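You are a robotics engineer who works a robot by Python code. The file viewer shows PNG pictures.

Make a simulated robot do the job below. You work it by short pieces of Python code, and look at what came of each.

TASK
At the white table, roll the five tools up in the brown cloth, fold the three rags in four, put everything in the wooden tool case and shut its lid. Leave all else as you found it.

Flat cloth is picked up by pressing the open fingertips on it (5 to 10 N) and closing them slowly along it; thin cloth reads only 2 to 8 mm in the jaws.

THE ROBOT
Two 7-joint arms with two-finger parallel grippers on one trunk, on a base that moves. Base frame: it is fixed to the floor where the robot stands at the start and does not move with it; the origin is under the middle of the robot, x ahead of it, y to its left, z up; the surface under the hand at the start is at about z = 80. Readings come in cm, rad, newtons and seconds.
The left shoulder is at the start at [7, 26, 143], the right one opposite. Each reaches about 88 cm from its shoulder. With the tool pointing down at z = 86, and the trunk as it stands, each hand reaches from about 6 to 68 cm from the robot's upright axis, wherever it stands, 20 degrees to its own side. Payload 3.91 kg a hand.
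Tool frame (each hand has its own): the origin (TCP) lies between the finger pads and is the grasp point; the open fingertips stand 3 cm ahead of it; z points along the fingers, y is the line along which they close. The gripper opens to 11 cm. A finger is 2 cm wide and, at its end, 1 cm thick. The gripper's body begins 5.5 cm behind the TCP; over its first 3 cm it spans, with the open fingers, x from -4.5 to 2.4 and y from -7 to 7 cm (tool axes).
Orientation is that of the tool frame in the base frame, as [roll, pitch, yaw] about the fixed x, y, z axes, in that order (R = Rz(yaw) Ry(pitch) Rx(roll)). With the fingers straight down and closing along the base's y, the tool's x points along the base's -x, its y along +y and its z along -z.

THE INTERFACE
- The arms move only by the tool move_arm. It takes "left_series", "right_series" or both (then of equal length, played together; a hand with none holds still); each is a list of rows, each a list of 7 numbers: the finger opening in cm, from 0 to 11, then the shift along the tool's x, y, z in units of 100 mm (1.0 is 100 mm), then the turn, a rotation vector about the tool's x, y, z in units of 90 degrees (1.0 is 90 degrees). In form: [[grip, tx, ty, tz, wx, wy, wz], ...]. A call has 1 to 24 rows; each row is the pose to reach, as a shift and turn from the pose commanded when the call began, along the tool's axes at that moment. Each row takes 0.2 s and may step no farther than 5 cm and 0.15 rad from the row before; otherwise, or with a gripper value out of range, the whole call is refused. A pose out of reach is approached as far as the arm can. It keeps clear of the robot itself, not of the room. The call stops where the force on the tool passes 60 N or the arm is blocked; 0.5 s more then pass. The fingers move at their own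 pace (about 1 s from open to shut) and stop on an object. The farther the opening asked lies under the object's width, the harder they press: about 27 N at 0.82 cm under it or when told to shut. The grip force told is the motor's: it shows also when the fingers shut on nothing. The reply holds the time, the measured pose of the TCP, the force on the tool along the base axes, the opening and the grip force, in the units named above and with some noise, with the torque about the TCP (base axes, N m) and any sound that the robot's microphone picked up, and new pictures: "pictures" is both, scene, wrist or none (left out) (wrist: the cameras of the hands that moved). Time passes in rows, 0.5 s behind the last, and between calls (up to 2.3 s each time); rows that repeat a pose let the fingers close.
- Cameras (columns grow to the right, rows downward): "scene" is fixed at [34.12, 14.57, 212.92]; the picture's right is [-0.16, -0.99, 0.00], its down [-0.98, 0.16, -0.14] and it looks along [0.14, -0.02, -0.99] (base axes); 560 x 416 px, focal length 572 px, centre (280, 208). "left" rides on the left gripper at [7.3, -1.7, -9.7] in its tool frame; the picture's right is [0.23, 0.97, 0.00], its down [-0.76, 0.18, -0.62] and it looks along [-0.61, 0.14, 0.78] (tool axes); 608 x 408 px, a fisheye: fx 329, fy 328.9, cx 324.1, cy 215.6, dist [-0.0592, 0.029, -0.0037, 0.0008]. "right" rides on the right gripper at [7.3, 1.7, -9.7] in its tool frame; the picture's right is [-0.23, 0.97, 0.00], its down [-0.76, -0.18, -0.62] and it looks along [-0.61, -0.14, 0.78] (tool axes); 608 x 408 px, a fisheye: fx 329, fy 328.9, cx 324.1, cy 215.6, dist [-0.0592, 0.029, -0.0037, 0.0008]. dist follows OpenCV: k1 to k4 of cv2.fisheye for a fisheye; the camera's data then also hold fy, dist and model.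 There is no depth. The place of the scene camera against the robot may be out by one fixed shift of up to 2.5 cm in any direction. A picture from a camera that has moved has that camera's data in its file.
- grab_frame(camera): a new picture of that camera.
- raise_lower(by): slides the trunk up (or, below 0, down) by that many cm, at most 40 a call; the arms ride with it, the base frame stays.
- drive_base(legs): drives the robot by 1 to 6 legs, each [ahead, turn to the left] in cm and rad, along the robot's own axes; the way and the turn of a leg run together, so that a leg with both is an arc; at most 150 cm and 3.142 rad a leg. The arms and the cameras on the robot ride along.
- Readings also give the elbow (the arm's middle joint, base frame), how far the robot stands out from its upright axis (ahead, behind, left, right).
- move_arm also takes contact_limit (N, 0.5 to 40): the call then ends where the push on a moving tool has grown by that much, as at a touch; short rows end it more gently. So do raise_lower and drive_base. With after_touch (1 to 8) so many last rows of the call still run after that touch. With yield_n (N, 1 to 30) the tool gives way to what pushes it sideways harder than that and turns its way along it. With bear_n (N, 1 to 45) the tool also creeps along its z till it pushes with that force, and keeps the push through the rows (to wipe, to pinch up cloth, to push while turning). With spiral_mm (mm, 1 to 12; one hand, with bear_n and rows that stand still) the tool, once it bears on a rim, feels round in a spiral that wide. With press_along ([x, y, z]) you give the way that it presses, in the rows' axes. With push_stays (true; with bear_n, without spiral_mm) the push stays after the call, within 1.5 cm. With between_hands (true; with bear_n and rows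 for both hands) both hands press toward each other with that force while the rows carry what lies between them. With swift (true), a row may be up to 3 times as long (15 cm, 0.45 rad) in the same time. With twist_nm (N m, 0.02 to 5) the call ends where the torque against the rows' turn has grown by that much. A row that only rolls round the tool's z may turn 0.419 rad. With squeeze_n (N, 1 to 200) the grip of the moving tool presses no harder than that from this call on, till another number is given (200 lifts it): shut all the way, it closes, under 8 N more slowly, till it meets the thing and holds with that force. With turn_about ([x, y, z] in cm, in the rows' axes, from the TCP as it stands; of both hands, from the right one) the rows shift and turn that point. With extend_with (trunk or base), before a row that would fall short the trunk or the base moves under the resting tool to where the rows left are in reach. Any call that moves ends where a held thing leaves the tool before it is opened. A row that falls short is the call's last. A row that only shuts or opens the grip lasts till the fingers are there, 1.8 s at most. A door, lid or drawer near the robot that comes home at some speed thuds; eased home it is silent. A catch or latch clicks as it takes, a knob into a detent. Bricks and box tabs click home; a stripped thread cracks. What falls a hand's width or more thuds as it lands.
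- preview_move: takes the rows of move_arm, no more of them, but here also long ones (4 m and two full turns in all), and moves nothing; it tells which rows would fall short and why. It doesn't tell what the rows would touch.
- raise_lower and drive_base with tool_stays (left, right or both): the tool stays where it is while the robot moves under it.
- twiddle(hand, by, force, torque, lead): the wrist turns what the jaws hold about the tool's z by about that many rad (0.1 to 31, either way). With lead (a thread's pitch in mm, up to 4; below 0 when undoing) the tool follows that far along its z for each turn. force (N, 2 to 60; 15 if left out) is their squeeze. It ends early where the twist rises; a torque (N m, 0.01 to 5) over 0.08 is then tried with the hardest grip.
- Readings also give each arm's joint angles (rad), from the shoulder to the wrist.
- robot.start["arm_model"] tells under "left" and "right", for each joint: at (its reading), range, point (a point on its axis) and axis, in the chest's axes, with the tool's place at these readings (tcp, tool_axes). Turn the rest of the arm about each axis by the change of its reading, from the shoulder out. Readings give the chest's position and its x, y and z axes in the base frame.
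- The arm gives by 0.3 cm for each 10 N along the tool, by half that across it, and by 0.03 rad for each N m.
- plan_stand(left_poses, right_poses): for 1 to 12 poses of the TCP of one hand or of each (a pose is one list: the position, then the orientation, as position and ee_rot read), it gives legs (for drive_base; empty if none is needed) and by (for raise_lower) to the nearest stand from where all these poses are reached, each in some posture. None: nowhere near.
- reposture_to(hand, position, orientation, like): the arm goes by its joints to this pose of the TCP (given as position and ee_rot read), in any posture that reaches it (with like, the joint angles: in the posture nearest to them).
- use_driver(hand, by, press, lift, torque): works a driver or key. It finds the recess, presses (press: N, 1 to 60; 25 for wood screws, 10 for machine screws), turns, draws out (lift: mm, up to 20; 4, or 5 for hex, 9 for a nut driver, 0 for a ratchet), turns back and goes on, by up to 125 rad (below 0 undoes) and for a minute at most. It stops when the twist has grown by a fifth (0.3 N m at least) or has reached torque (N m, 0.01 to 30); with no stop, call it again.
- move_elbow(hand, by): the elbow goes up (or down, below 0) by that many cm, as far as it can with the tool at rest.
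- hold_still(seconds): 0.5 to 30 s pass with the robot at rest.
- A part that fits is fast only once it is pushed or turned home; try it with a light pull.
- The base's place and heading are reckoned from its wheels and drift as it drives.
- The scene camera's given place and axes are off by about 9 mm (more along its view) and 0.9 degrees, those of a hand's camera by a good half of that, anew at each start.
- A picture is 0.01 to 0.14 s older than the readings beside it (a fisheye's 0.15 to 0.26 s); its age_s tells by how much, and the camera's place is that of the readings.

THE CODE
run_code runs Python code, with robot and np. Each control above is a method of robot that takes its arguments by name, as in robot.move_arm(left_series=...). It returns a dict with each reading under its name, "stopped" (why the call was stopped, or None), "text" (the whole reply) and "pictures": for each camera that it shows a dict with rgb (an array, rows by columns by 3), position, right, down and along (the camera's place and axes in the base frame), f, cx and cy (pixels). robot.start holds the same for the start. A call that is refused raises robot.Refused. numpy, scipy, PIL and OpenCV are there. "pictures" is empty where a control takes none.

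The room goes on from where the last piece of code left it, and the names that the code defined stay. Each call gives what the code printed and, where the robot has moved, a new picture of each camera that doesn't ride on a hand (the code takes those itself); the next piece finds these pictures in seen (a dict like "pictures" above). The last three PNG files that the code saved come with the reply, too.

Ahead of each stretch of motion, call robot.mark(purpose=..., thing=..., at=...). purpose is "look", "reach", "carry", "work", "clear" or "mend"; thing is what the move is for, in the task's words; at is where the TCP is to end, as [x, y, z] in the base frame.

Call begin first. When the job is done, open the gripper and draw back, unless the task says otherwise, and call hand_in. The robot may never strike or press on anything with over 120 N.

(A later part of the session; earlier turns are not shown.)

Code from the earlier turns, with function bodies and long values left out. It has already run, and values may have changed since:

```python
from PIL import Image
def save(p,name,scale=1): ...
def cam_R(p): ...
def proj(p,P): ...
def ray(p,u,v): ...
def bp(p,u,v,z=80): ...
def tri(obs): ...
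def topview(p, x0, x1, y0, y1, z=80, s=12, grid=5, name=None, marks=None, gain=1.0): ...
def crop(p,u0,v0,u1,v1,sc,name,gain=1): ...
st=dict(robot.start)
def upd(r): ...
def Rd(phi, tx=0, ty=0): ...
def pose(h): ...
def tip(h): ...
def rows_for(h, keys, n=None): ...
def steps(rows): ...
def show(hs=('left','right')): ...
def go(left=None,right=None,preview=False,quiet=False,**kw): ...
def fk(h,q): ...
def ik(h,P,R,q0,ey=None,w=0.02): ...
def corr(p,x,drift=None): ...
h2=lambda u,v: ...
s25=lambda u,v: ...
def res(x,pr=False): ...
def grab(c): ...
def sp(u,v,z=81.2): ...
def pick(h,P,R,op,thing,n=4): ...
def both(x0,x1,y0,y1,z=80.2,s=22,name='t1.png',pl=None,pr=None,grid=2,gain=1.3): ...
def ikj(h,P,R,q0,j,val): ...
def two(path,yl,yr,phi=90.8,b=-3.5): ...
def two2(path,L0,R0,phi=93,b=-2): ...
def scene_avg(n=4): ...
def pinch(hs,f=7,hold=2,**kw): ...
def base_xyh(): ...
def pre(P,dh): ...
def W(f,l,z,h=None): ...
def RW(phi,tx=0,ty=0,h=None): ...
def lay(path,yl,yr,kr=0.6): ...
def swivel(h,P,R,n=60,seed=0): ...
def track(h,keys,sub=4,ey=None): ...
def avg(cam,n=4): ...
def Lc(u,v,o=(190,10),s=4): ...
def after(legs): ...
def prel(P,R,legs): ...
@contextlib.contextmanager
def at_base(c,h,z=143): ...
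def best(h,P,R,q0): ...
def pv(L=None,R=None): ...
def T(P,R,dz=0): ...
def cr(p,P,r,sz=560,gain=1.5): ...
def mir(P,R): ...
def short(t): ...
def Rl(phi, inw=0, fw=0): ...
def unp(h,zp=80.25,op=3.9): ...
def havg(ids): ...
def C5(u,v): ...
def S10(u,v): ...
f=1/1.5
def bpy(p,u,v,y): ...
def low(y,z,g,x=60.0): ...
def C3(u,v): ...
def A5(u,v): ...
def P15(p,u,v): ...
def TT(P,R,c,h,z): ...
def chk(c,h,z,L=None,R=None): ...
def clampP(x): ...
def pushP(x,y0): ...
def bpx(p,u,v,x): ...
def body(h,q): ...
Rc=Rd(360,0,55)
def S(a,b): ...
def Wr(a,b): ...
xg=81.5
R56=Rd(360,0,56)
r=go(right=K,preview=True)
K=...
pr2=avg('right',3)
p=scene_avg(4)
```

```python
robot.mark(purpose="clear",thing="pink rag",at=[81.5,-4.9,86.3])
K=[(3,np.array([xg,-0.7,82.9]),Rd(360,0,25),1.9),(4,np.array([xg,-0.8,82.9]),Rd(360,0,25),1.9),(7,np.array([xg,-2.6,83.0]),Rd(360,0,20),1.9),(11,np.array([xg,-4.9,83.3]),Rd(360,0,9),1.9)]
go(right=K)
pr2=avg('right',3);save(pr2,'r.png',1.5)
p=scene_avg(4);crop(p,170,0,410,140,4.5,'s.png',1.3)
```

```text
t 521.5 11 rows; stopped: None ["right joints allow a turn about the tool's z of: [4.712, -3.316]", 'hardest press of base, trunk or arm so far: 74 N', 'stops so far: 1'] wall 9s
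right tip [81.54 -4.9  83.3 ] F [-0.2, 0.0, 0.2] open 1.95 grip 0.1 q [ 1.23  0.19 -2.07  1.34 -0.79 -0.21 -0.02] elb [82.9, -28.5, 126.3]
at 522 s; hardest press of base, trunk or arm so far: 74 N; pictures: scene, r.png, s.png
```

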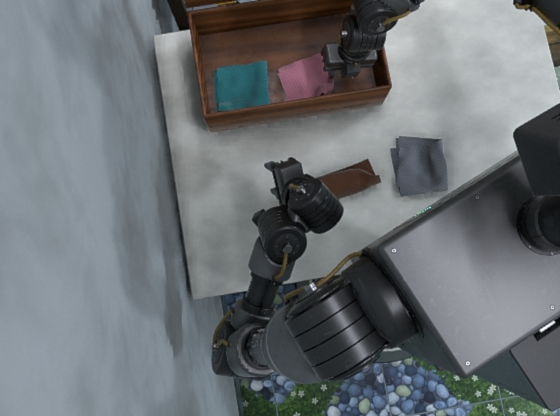

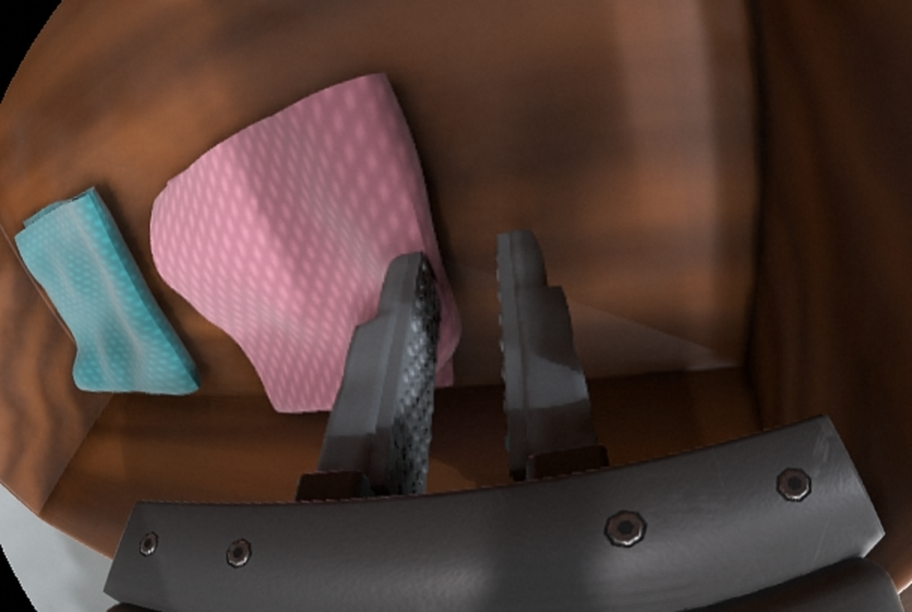

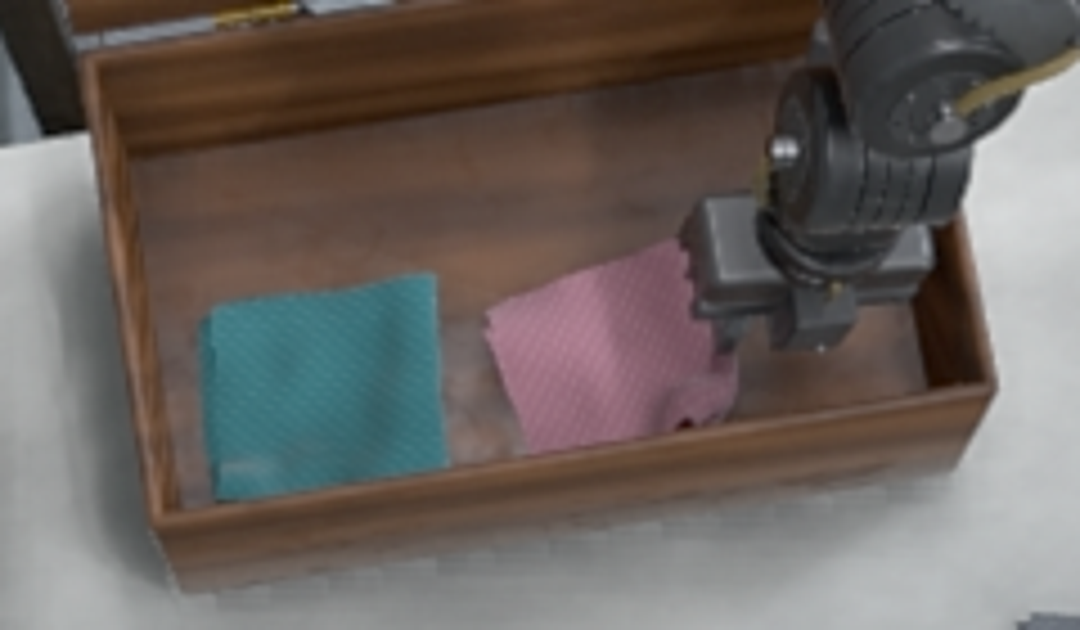

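```python
a=topview(pr2,72,92,-16,14,z=81.5,s=28,grid=2,marks=[tip('right')],gain=1.3)
b=topview(p,72,92,-16,14,z=81.5,s=28,grid=2,marks=[tip('right')],gain=1.3)
Image.fromarray(np.vstack([a,b])).save('t1.png')
```

```text
at 522 s; hardest press of base, trunk or arm so far: 74 N; pictures: t1.png
```

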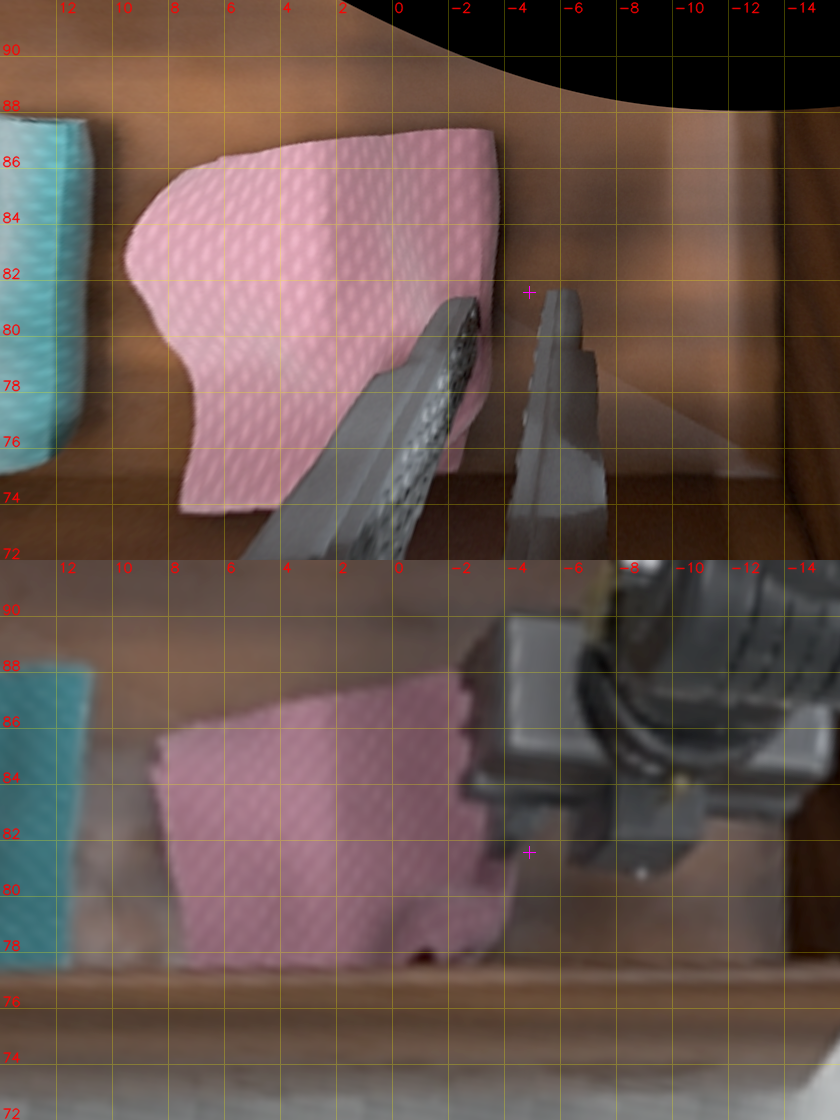

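```python
robot.mark(purpose="work",thing="pink rag",at=[81.3,-3.7,84.4])
K=[(3,np.array([81.3,-6.2,83.2]),Rd(360,0,1),1.9),(6,np.array([81.3,-6.2,81.35]),Rd(360,0,0),1.9),(11,np.array([81.3,-3.7,81.35]),Rd(360,0,0),1.9),(12,np.array([81.3,-3.7,81.35]),Rd(360,0,0),1.9),(14,np.array([81.3,-4.8,82.6]),Rd(360,0,0),1.9),(19,np.array([80.5,-5.5,95.]),Rd(352,2,0),3)]
r=go(right=K,preview=True)
if 'every row' in r['text']:
    go(right=K)
    pr2=avg('right',3);save(pr2,'r.png',1.5)
    p=scene_avg(4);crop(p,170,0,470,220,3.6,'s.png',1.3)
```

```text
19 rows [(np.float64(3.22), np.float64(0.059))] every row is in reach
t 525.8 19 rows; stopped: None ["right joints allow a turn about the tool's z of: [2.618, -3.665]", 'hardest press of base, trunk or arm so far: 74 N', 'stops so far: 1'] wall 9s
right tip [80.56 -5.51 95.01] F [0.0, -0.2, 0.4] open 3.06 grip 0.0 q [ 1.44  0.16 -1.96  1.58 -1.18 -0.17  0.4 ] elb [84.5, -26.4, 134.1]
at 526 s; hardest press of base, trunk or arm so far: 74 N; pictures: scene, r.png, s.png
```

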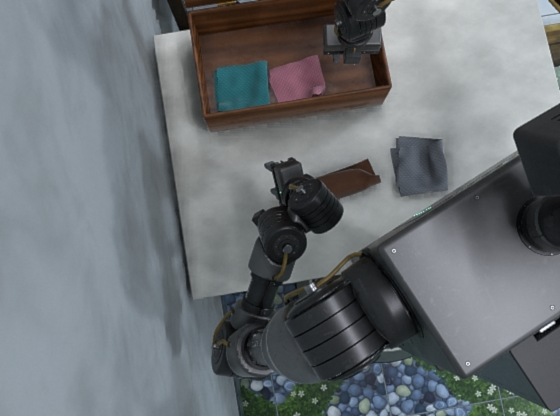

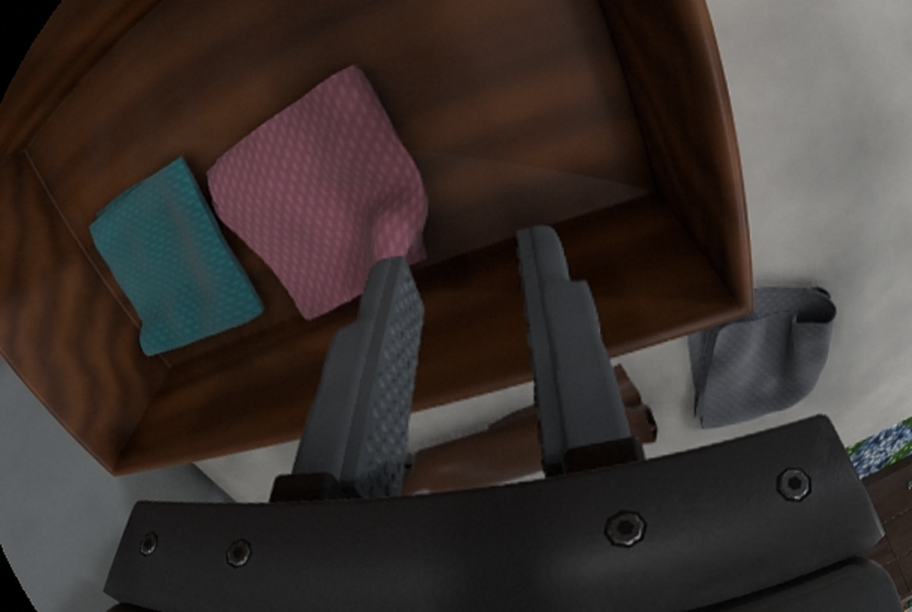

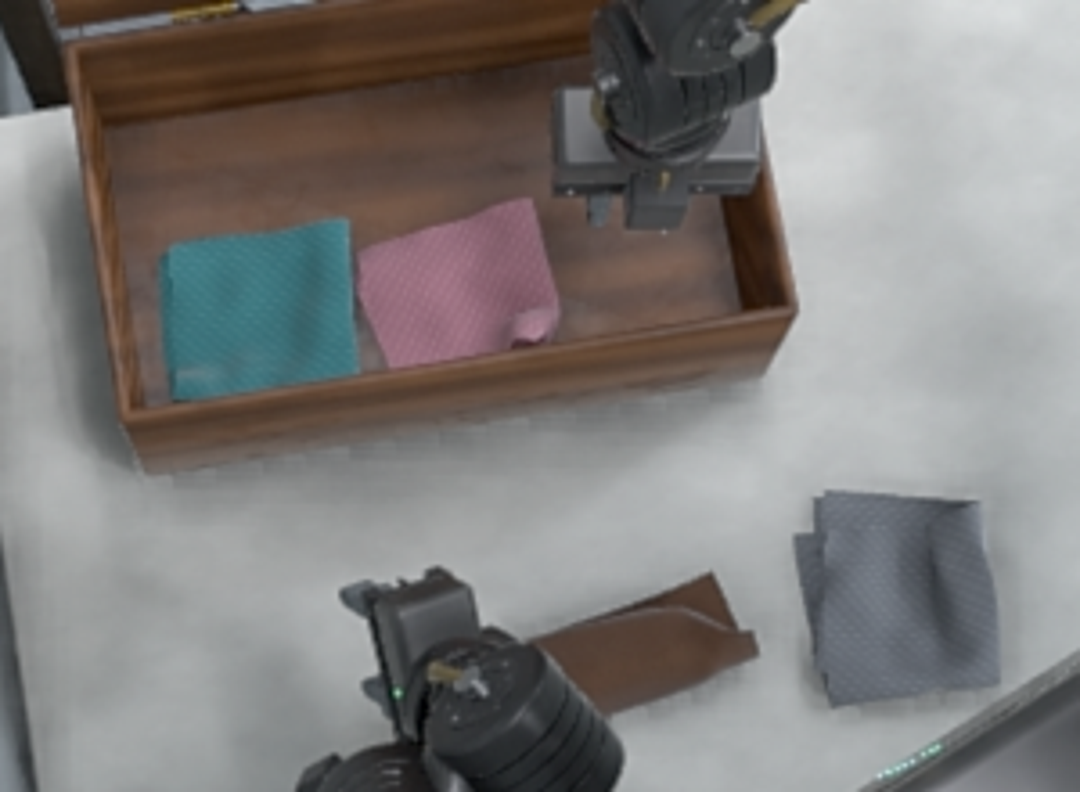

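```python
pr2=avg('right',6);p=scene_avg(8)
crop(pr2,120,30,310,230,5,'c.png',1.6)
crop(p,260,45,340,110,11,'s.png',1.3)
crop(pr2,420,170,580,300,6,'c2.png',1.4)
```

```text
at 526 s; hardest press of base, trunk or arm so far: 74 N; pictures: c.png, s.png, c2.png
```

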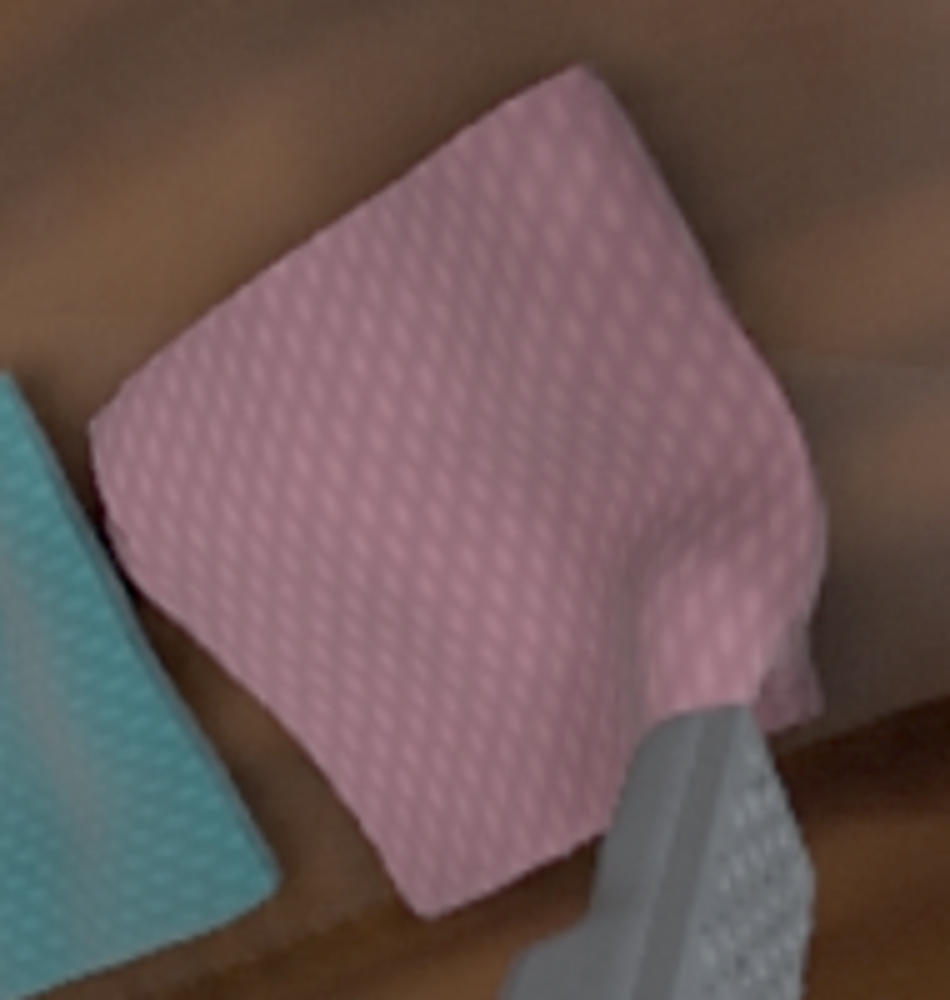

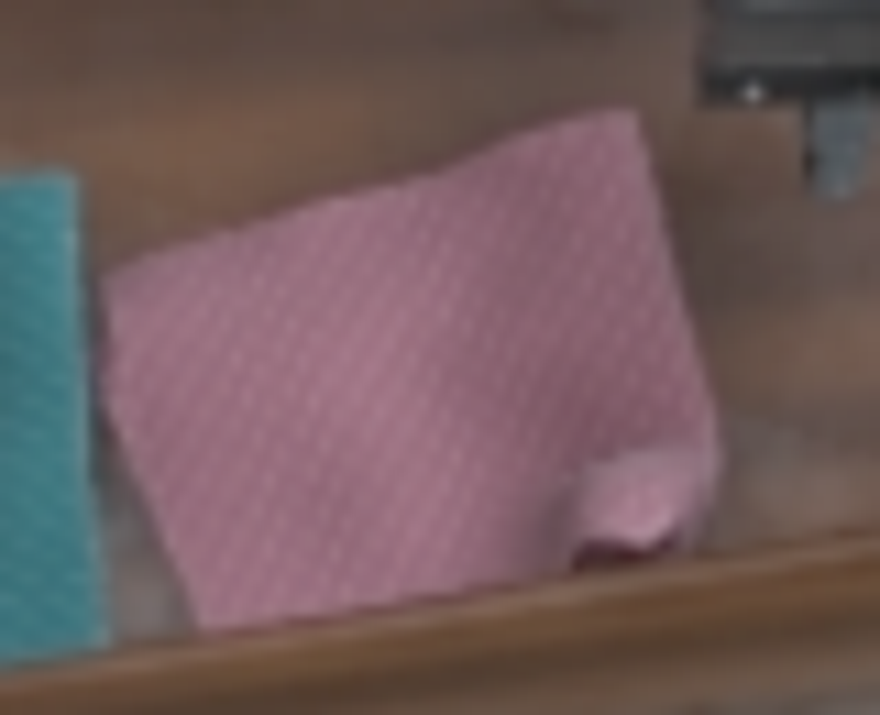

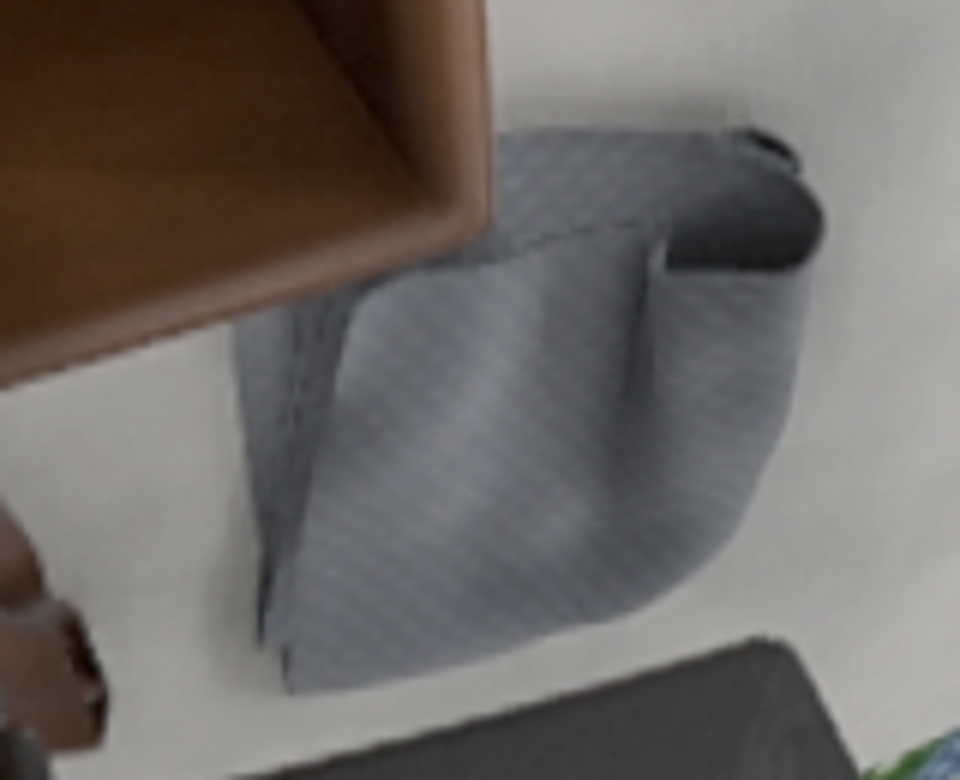

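```python
K=[(4,np.array([70,-10,96.]),Rd(325,3,0),5),(9,np.array([60,-12.7,90.]),Rd(285),6.5),(12,np.array([57.6,-13.0,84.]),Rl(270),6.5)]
r=go(right=K,preview=True)
track('right',K+[(13,np.array([57.6,-13.0,80.05]),None,6.5),(14,np.array([58,-30,80.05]),None,6.5),(14,np.array([58.5,-48,80.05]),None,6.5),(4.5,np.array([58.5,-48.8,85.5]),Rd(278,0,4),6.5),(11,np.array([58.5,-56.5,88.5]),Rd(310,3,25),7),(18,np.array([58.5,-62.5,86.5]),Rd(350,5,47),8),(21,np.array([58.5,-63.5,83.3]),Rc,8),(22,low(-63.8,76.7,8.5,58.5),Rc,7.5)])
topview(p,46,70,-32,-4,z=80.5,s=30,grid=2,name='t0.png',gain=1.2)
```

```text
13 rows [(np.float64(3.05), np.float64(0.141))] every row is in reach
[ 70. -10.  96.] q [ 1.39  0.15 -1.93  2.01 -1.33 -0.36  1.31] e 0.00 elb [ 84.  -26.1 132.4]
[ 60.  -12.7  90. ] q [ 1.17  0.05 -2.01  2.07 -1.37 -0.57  2.2 ] e 0.00 elb [ 80.2 -23.9 124.2]
[ 57.6 -13.   84. ] q [ 1.02  0.05 -2.05  1.91 -1.28 -0.69  2.31] e 0.00 elb [ 77.5 -25.  119. ]
[ 57.6 -13.   80. ] q [ 0.95  0.07 -2.08  1.78 -1.16 -0.71  2.14] e 0.00 elb [ 76.5 -26.2 117. ]
[ 58. -30.  80.] q [ 0.91  0.5  -2.25  2.08 -0.87 -0.97  1.84] e 0.00 elb [ 79.1 -42.6 117.4]
[ 58.5 -48.   80. ] q [ 0.8   1.08 -2.42  2.09 -0.01 -0.85  0.78] e 0.00 elb [ 73.2 -63.2 124.8]
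[ 58.5 -48.8  85.5] q [ 0.87  1.28 -2.45  2.24  0.05 -0.8   0.46] e 0.00 elb [ 70.6 -67.9 130.1]
[ 58.5 -56.5  88.5] q [ 0.76  1.59 -2.51  2.    0.37 -0.   -0.42] e 0.00 elb [ 63.1 -73.5 137.6]
[ 58.5 -62.5  86.5] q [ 0.15  1.25 -2.42  1.22  1.3   0.52 -0.55] e 0.00 elb [ 62.7 -70.9 126.2]
[ 58.5 -63.5  83.3] q [-0.39  1.01 -1.47  0.62  1.31  1.1  -0.36] e 0.00 elb [ 53.5 -69.6 119.1]
[ 58.5 -61.4  80.2] q [-0.34  0.93 -1.48  0.56  1.24  1.11 -0.4 ] e 0.00 elb [ 53.  -67.8 116.5]
at 526 s; hardest press of base, trunk or arm so far: 74 N; pictures: scene, t0.png
```

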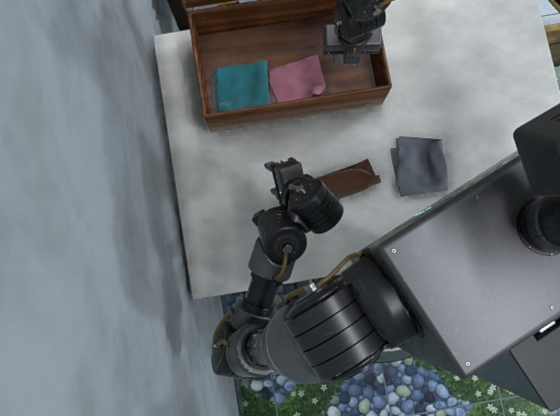

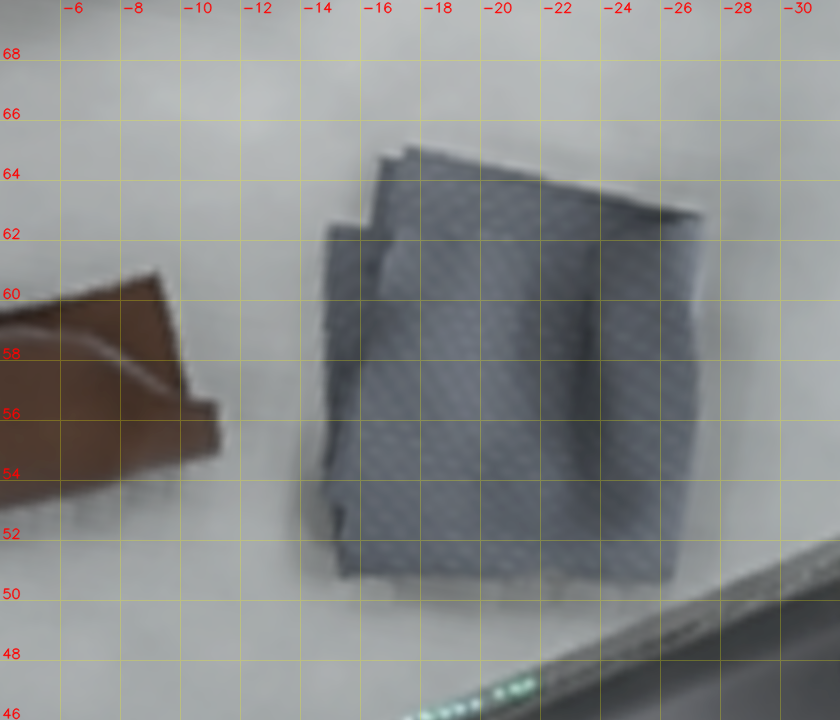

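```python
robot.mark(purpose="reach",thing="grey rag",at=[57.3,-13.0,86])
K=[(4,np.array([70,-10,96.]),Rd(325,3,0),5),(9,np.array([60,-12.7,90.]),Rd(285),6.2),(12,np.array([57.3,-13.0,83.]),Rl(270),6.2)]
go(right=K)
pr=avg('right',3);save(pr,'r.png',1.5)
topview(pr,46,70,-32,-4,z=80.3,s=30,grid=2,name='t1.png',marks=[tip('right')],gain=1.2)
```

```text
t 529.0 13 rows; stopped: None ["right joints allow a turn about the tool's z of: [0.698, -5.411]", 'hardest press of base, trunk or arm so far: 74 N', 'stops so far: 1'] wall 3s
right tip [ 57.2  -12.93  83.11] F [-0.2, 0.3, 0.3] open 6.05 grip 0.0 q [ 1.07  0.   -2.16  1.9  -1.16 -0.65  2.33] elb [77.6, -23.2, 120.4]
at 529 s; hardest press of base, trunk or arm so far: 74 N; pictures: scene, r.png, t1.png
```

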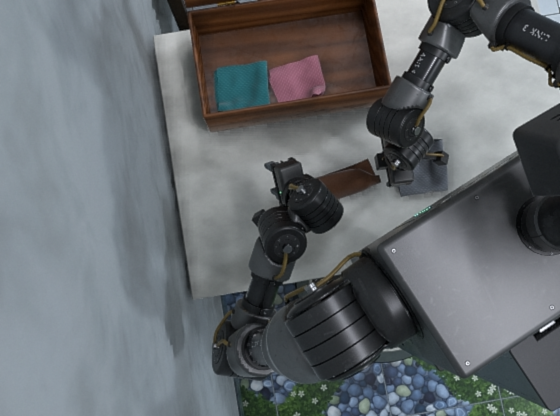

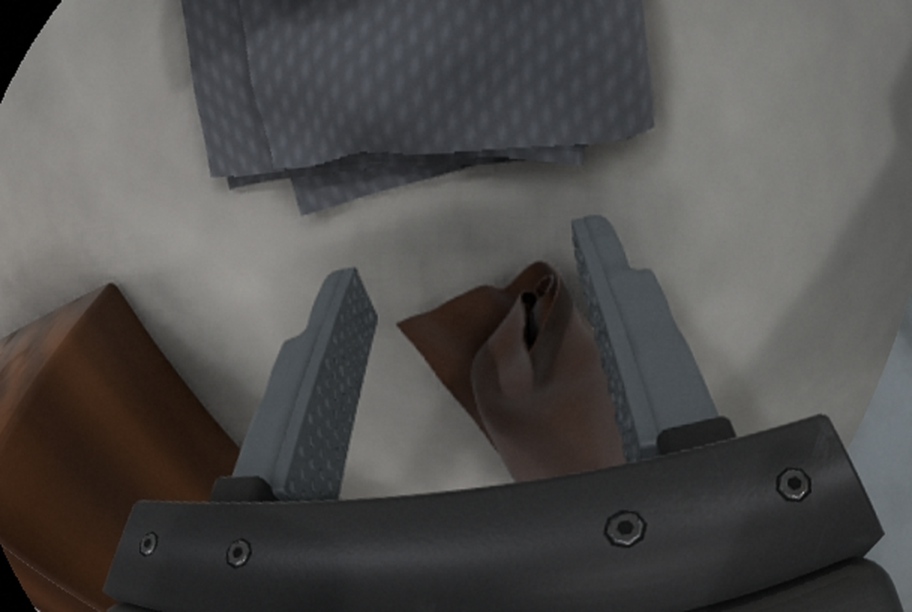

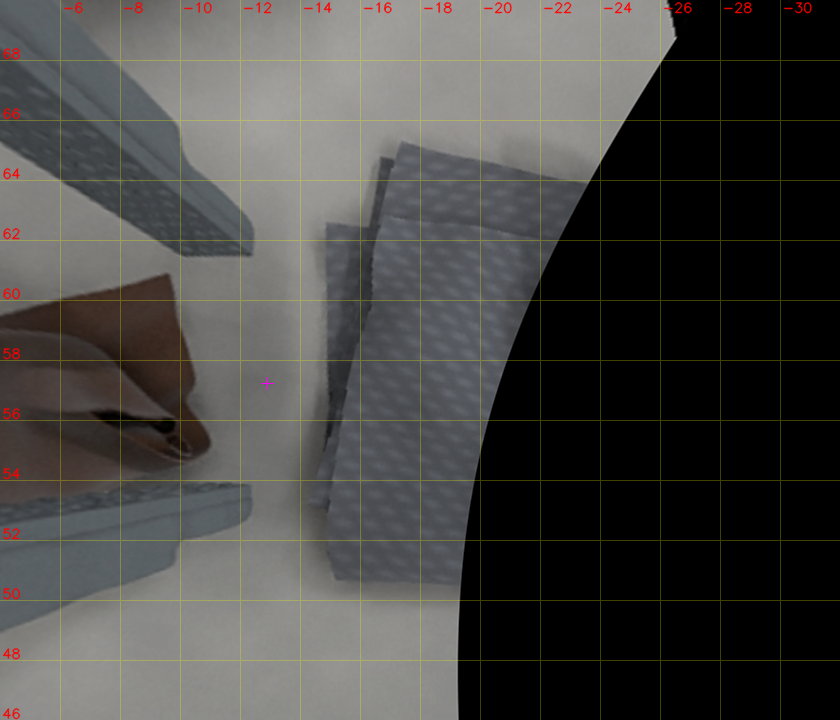

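```python
robot.mark(purpose="work",thing="grey rag",at=[57.8,-47,83.1])
K=[(2,np.array([57.3,-12.9,80.7]),Rl(270),6.2),(3,np.array([57.3,-13.0,80.12]),None,6.2),(4,np.array([57.3,-13.6,80.05]),None,6.2),(6,np.array([57.3,-15.8,80.05]),None,6.2),(23,np.array([57.8,-45.5,80.05]),None,6.2),(24,np.array([57.8,-46.5,80.05]),None,6.2)]
go(right=K)
pr=avg('right',3);save(pr,'r.png',1.5)
topview(pr,46,70,-66,-38,z=80.3,s=30,grid=2,name='t1.png',marks=[tip('right')],gain=1.2)
```

```text
t 534.4 24 rows; stopped: None ["right joints allow a turn about the tool's z of: [2.269, -3.84]", 'hardest press of base, trunk or arm so far: 74 N', 'stops so far: 1'] wall 16s
right tip [ 57.84 -46.54  80.11] F [0.1, 0.2, -0.1] open 6.05 grip 0.0 q [ 0.6   1.12 -2.14  2.11 -0.12 -0.9   0.74] elb [70.6, -64.9, 123.6]
at 534 s; hardest press of base, trunk or arm so far: 74 N; pictures: scene, r.png, t1.png
```

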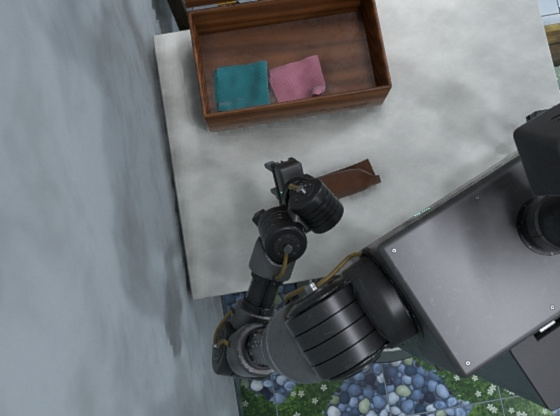

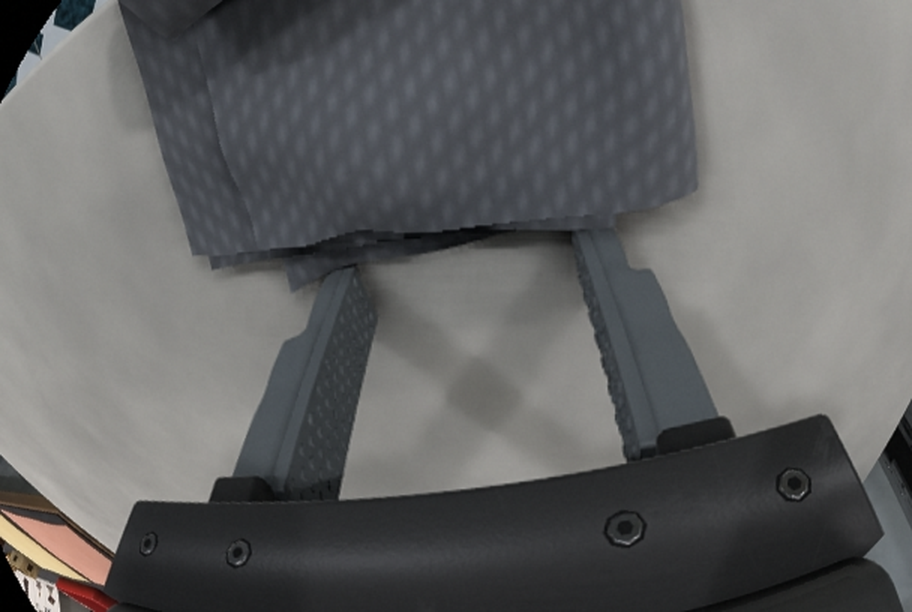

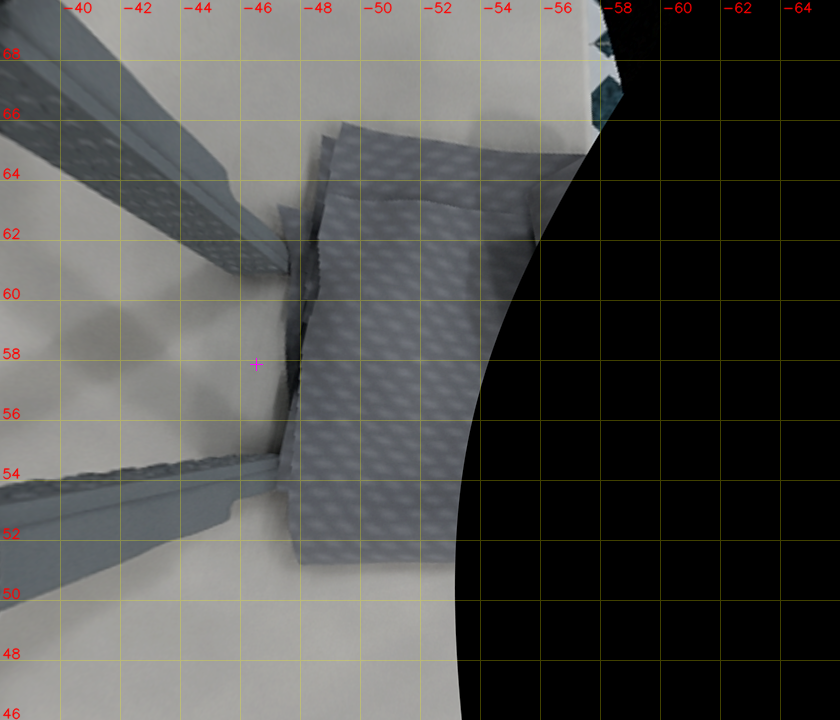

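```python
xg=58.0
robot.mark(purpose="reach",thing="grey rag",at=[58,-66,85.2])
K=[(3,np.array([57.85,-49.2,80.05]),None,6.2),(4,np.array([57.85,-48.7,80.9]),None,6.2),(6,np.array([xg,-48.8,85.8]),Rd(278,0,4),6.5),(12.5,np.array([xg,-56.5,89.2]),Rd(310,3,25),7),(19.5,np.array([xg,-62.8,87]),Rd(350,5,47),8),(22.5,np.array([xg,-63.6,83.6]),Rc,8.5)]
r=go(right=K,preview=True)
if 'every row' in r['text']:
    go(right=K)
    pr=avg('right',3);save(pr,'r.png',1.5)
    crop(pr,180,0,400,280,4,'c.png',1.4)
    topview(pr,48,70,-68,-44,z=80.4,s=30,grid=2,name='t1.png',marks=[tip('right')],gain=1.2)
```

```text
23 rows [(np.float64(2.58), np.float64(0.123))] every row is in reach
t 539.4 23 rows; stopped: None ["right joints allow a turn about the tool's z of: [5.585, -2.793]", 'hardest press of base, trunk or arm so far: 74 N', 'stops so far: 1'] wall 9s
right tip [ 57.89 -63.55  83.61] F [-0.3, 0.7, -0.2] open 8.35 grip 0.0 q [-0.4   1.04 -1.5   0.68  1.3   1.06 -0.38] elb [53.8, -70.1, 119.8]
at 539 s; hardest press of base, trunk or arm so far: 74 N; pictures: scene, r.png, c.png, t1.png
```

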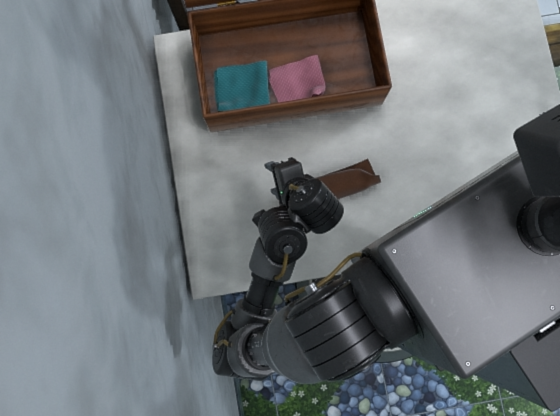

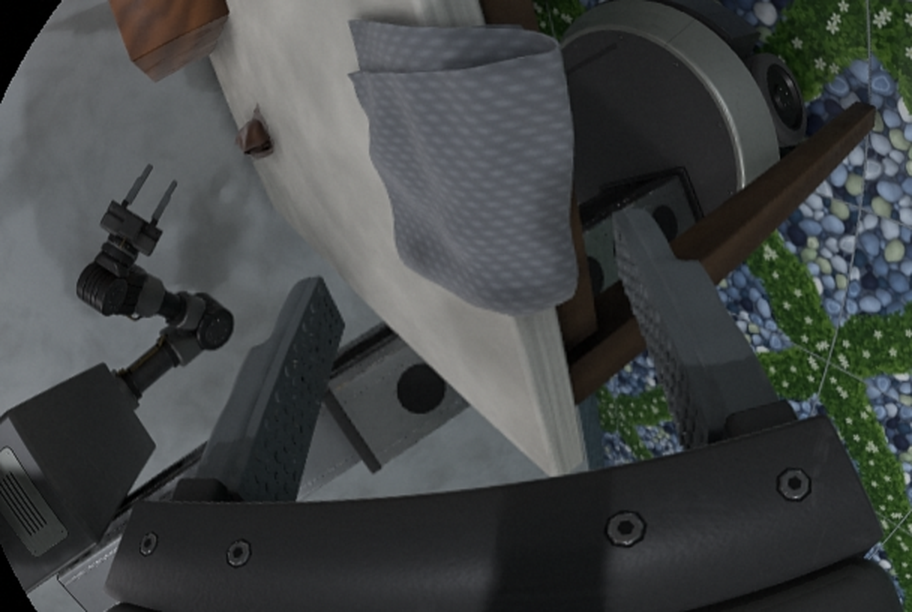

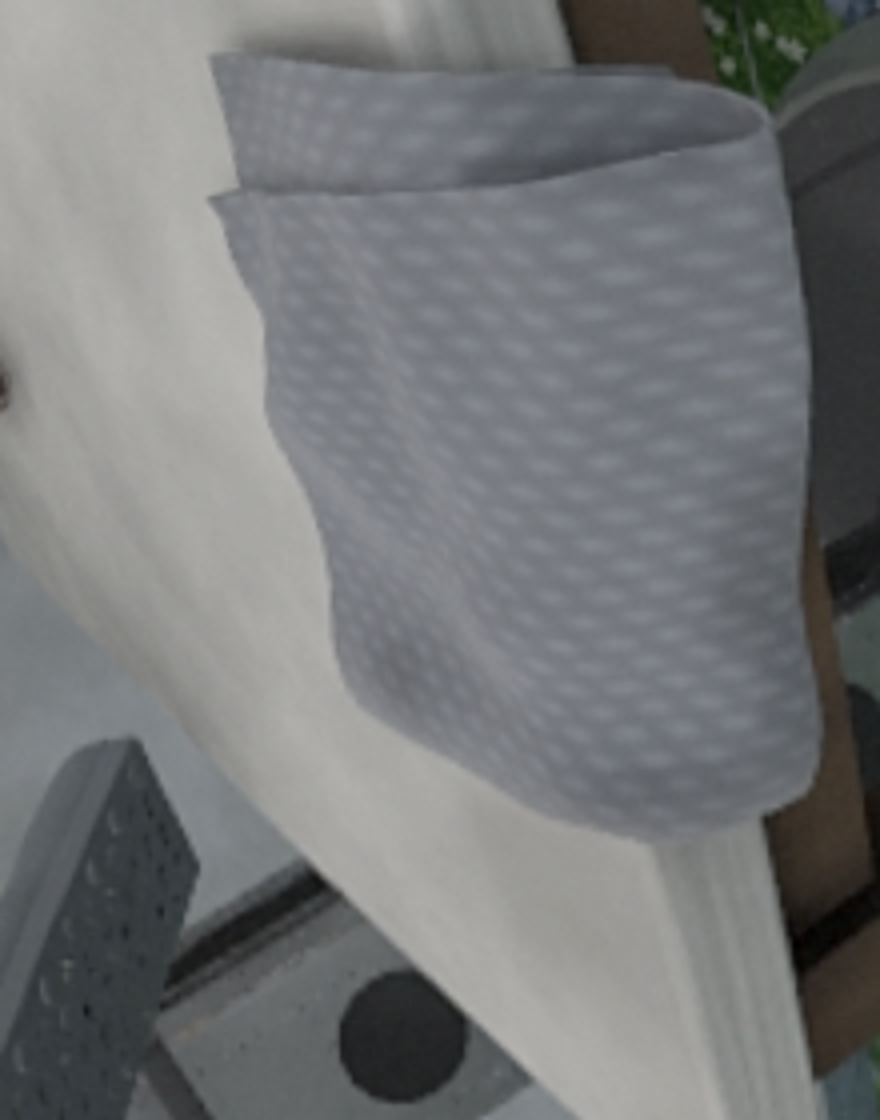

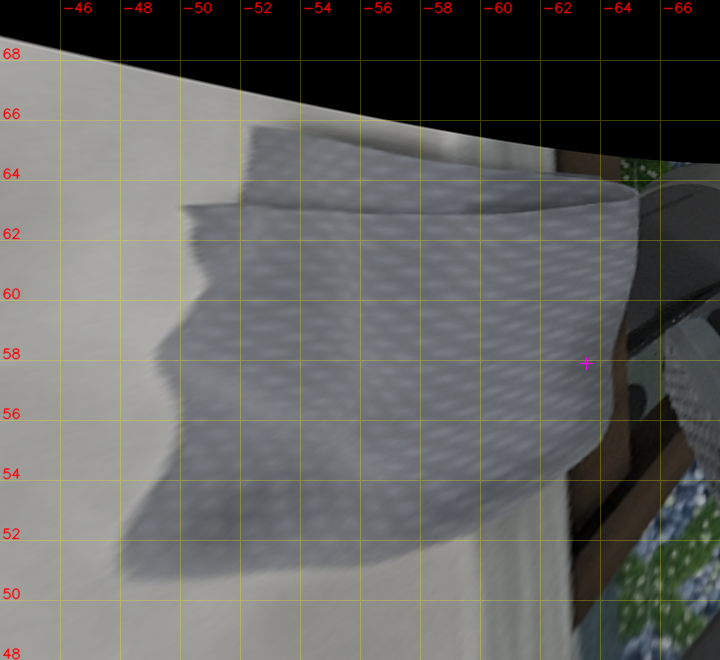

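```python
ye=-58.35;xg=57.8;g=9.5
robot.mark(purpose="reach",thing="grey rag",at=list(map(float,low(ye+1.0,81.15,7.5,xg)-3*Rc[:,2])))
K=[(3,low(-65.0,76.0,g,xg),Rc,g),(5,low(-62.5,75.3,g,xg),Rc,g),(8,low(ye-0.75,75.3,g,xg),Rc,g),(12,low(ye-0.75,79.2,8.8,xg),Rc,8.8),(14,low(ye-0.75,80.95,8,xg),Rc,8),(17,low(ye+0.8,81.15,7.5,xg),Rc,7.5)]
r=go(right=K,preview=True)
if 'every row' in r['text']:
    go(right=K)
    pr=avg('right',3);save(pr,'r.png',1.5)
    crop(pr,220,0,460,300,3.6,'c.png',1.4)
```

```text
17 rows [(np.float64(1.56), np.float64(0.004))] every row is in reach
t 543.3 17 rows; stopped: None ["right joints allow a turn about the tool's z of: [4.189, -2.269]", 'hardest press of base, trunk or arm so far: 74 N', 'stops so far: 1'] wall 8s
right tip [ 57.81 -55.37  84.17] F [-0.5, 0.3, -0.2] open 7.66 grip 0.1 q [ 0.09  1.22 -2.14  1.3   1.03  0.68 -0.83] elb [62.5, -70.2, 124.4]
at 543 s; hardest press of base, trunk or arm so far: 74 N; pictures: scene, r.png, c.png
```

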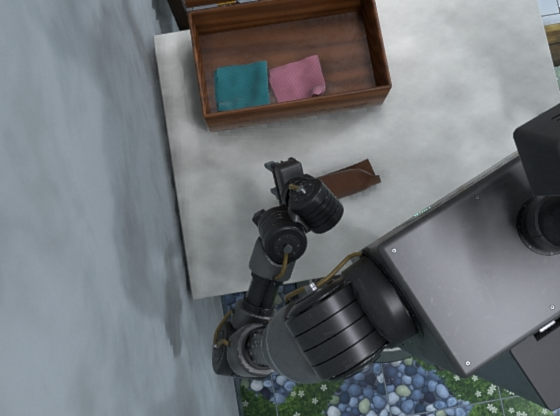

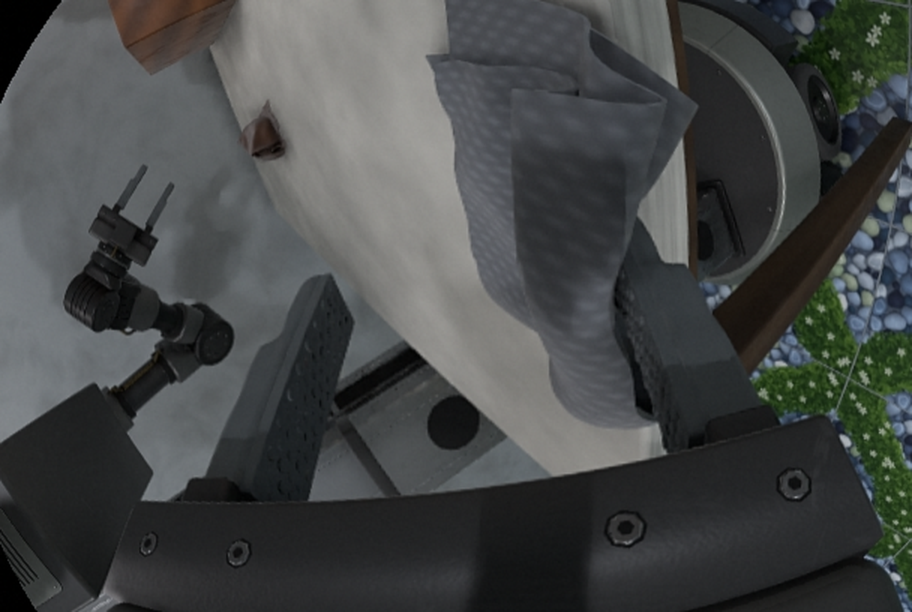

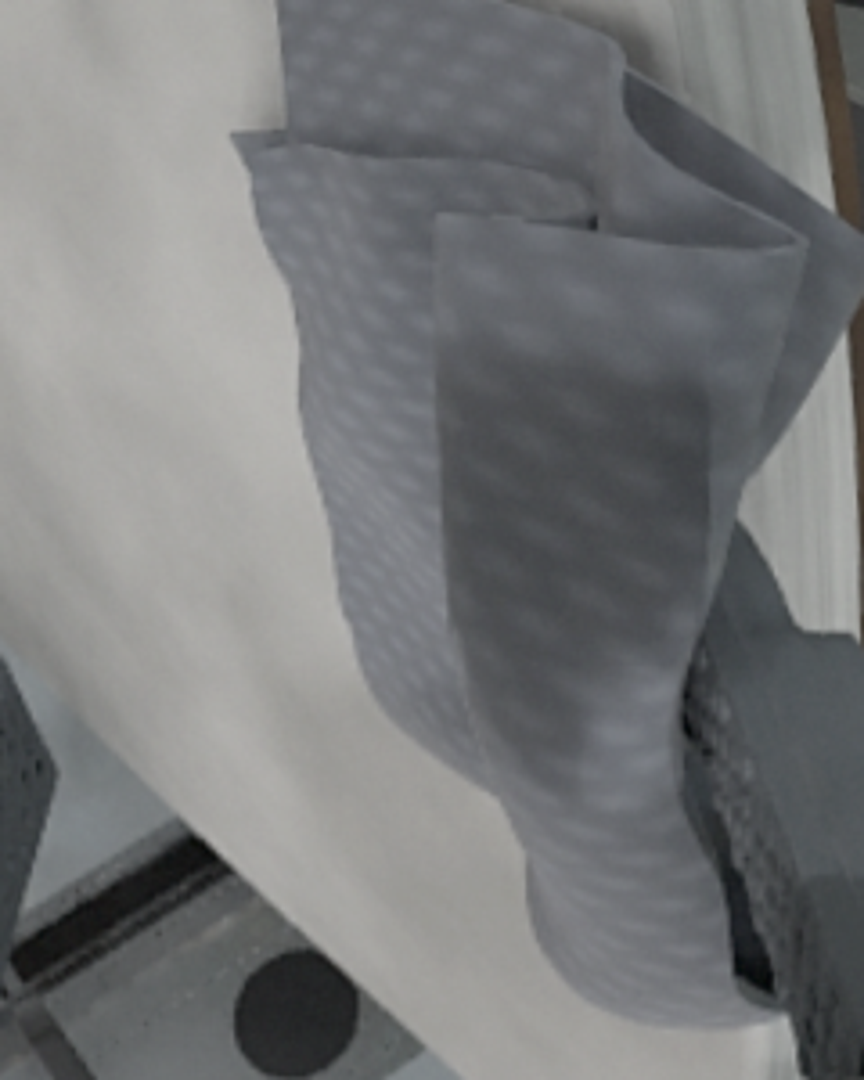

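```python
K=[(2,low(ye+0.8,81.15,6,xg),Rc,6),(4,low(ye+0.7,81.15,4.5,xg),Rc,4.5),(6,low(ye+0.6,81.2,3,xg),Rc,3),(8,low(ye+0.5,81.4,1.4,xg),Rc,1.4),(10,low(ye+0.4,81.8,0.4,xg),Rc,0),(12,low(ye+0.4,81.8,0.4,xg),Rc,0)]
go(right=K)
pr=avg('right',3);save(pr,'r0.png',1.5)
if st['right_opening']>0.2:
    robot.mark(purpose="carry",thing="grey rag",at=[66,-53,96])
    K=[(4,np.array([59,-56,86.]),Rd(360,0,50),0),(11,np.array([66,-51,94.]),Rd(358,2,40),0)]
    go(right=K)
    pr2=avg('right',3);save(pr2,'r.png',1.5)
```

```text
t 545.7 12 rows; stopped: None ["right joints allow a turn about the tool's z of: [5.411, -2.443]", 'hardest press of base, trunk or arm so far: 74 N', 'stops so far: 1'] wall 8s
right tip [ 57.84 -57.86  81.96] F [-0.7, 1.2, -0.1] open 0.5 grip 26.5 q [-0.08  1.13 -1.98  1.03  1.15  0.76 -0.65] elb [59.5, -69.7, 121.3]
t 548.4 11 rows; stopped: None ["right joints allow a turn about the tool's z of: [4.014, -1.745]", 'hardest press of base, trunk or arm so far: 74 N', 'stops so far: 1'] wall 11s
right tip [ 65.98 -51.03  94.06] F [-0.6, 0.9, -0.8] open 0.5 grip 27.2 q [ 0.48  1.68 -1.91  2.    0.16  0.3  -1.12] elb [62.7, -73.8, 140.61]
at 549 s; hardest press of base, trunk or arm so far: 74 N; pictures: scene, r0.png, r.png
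```

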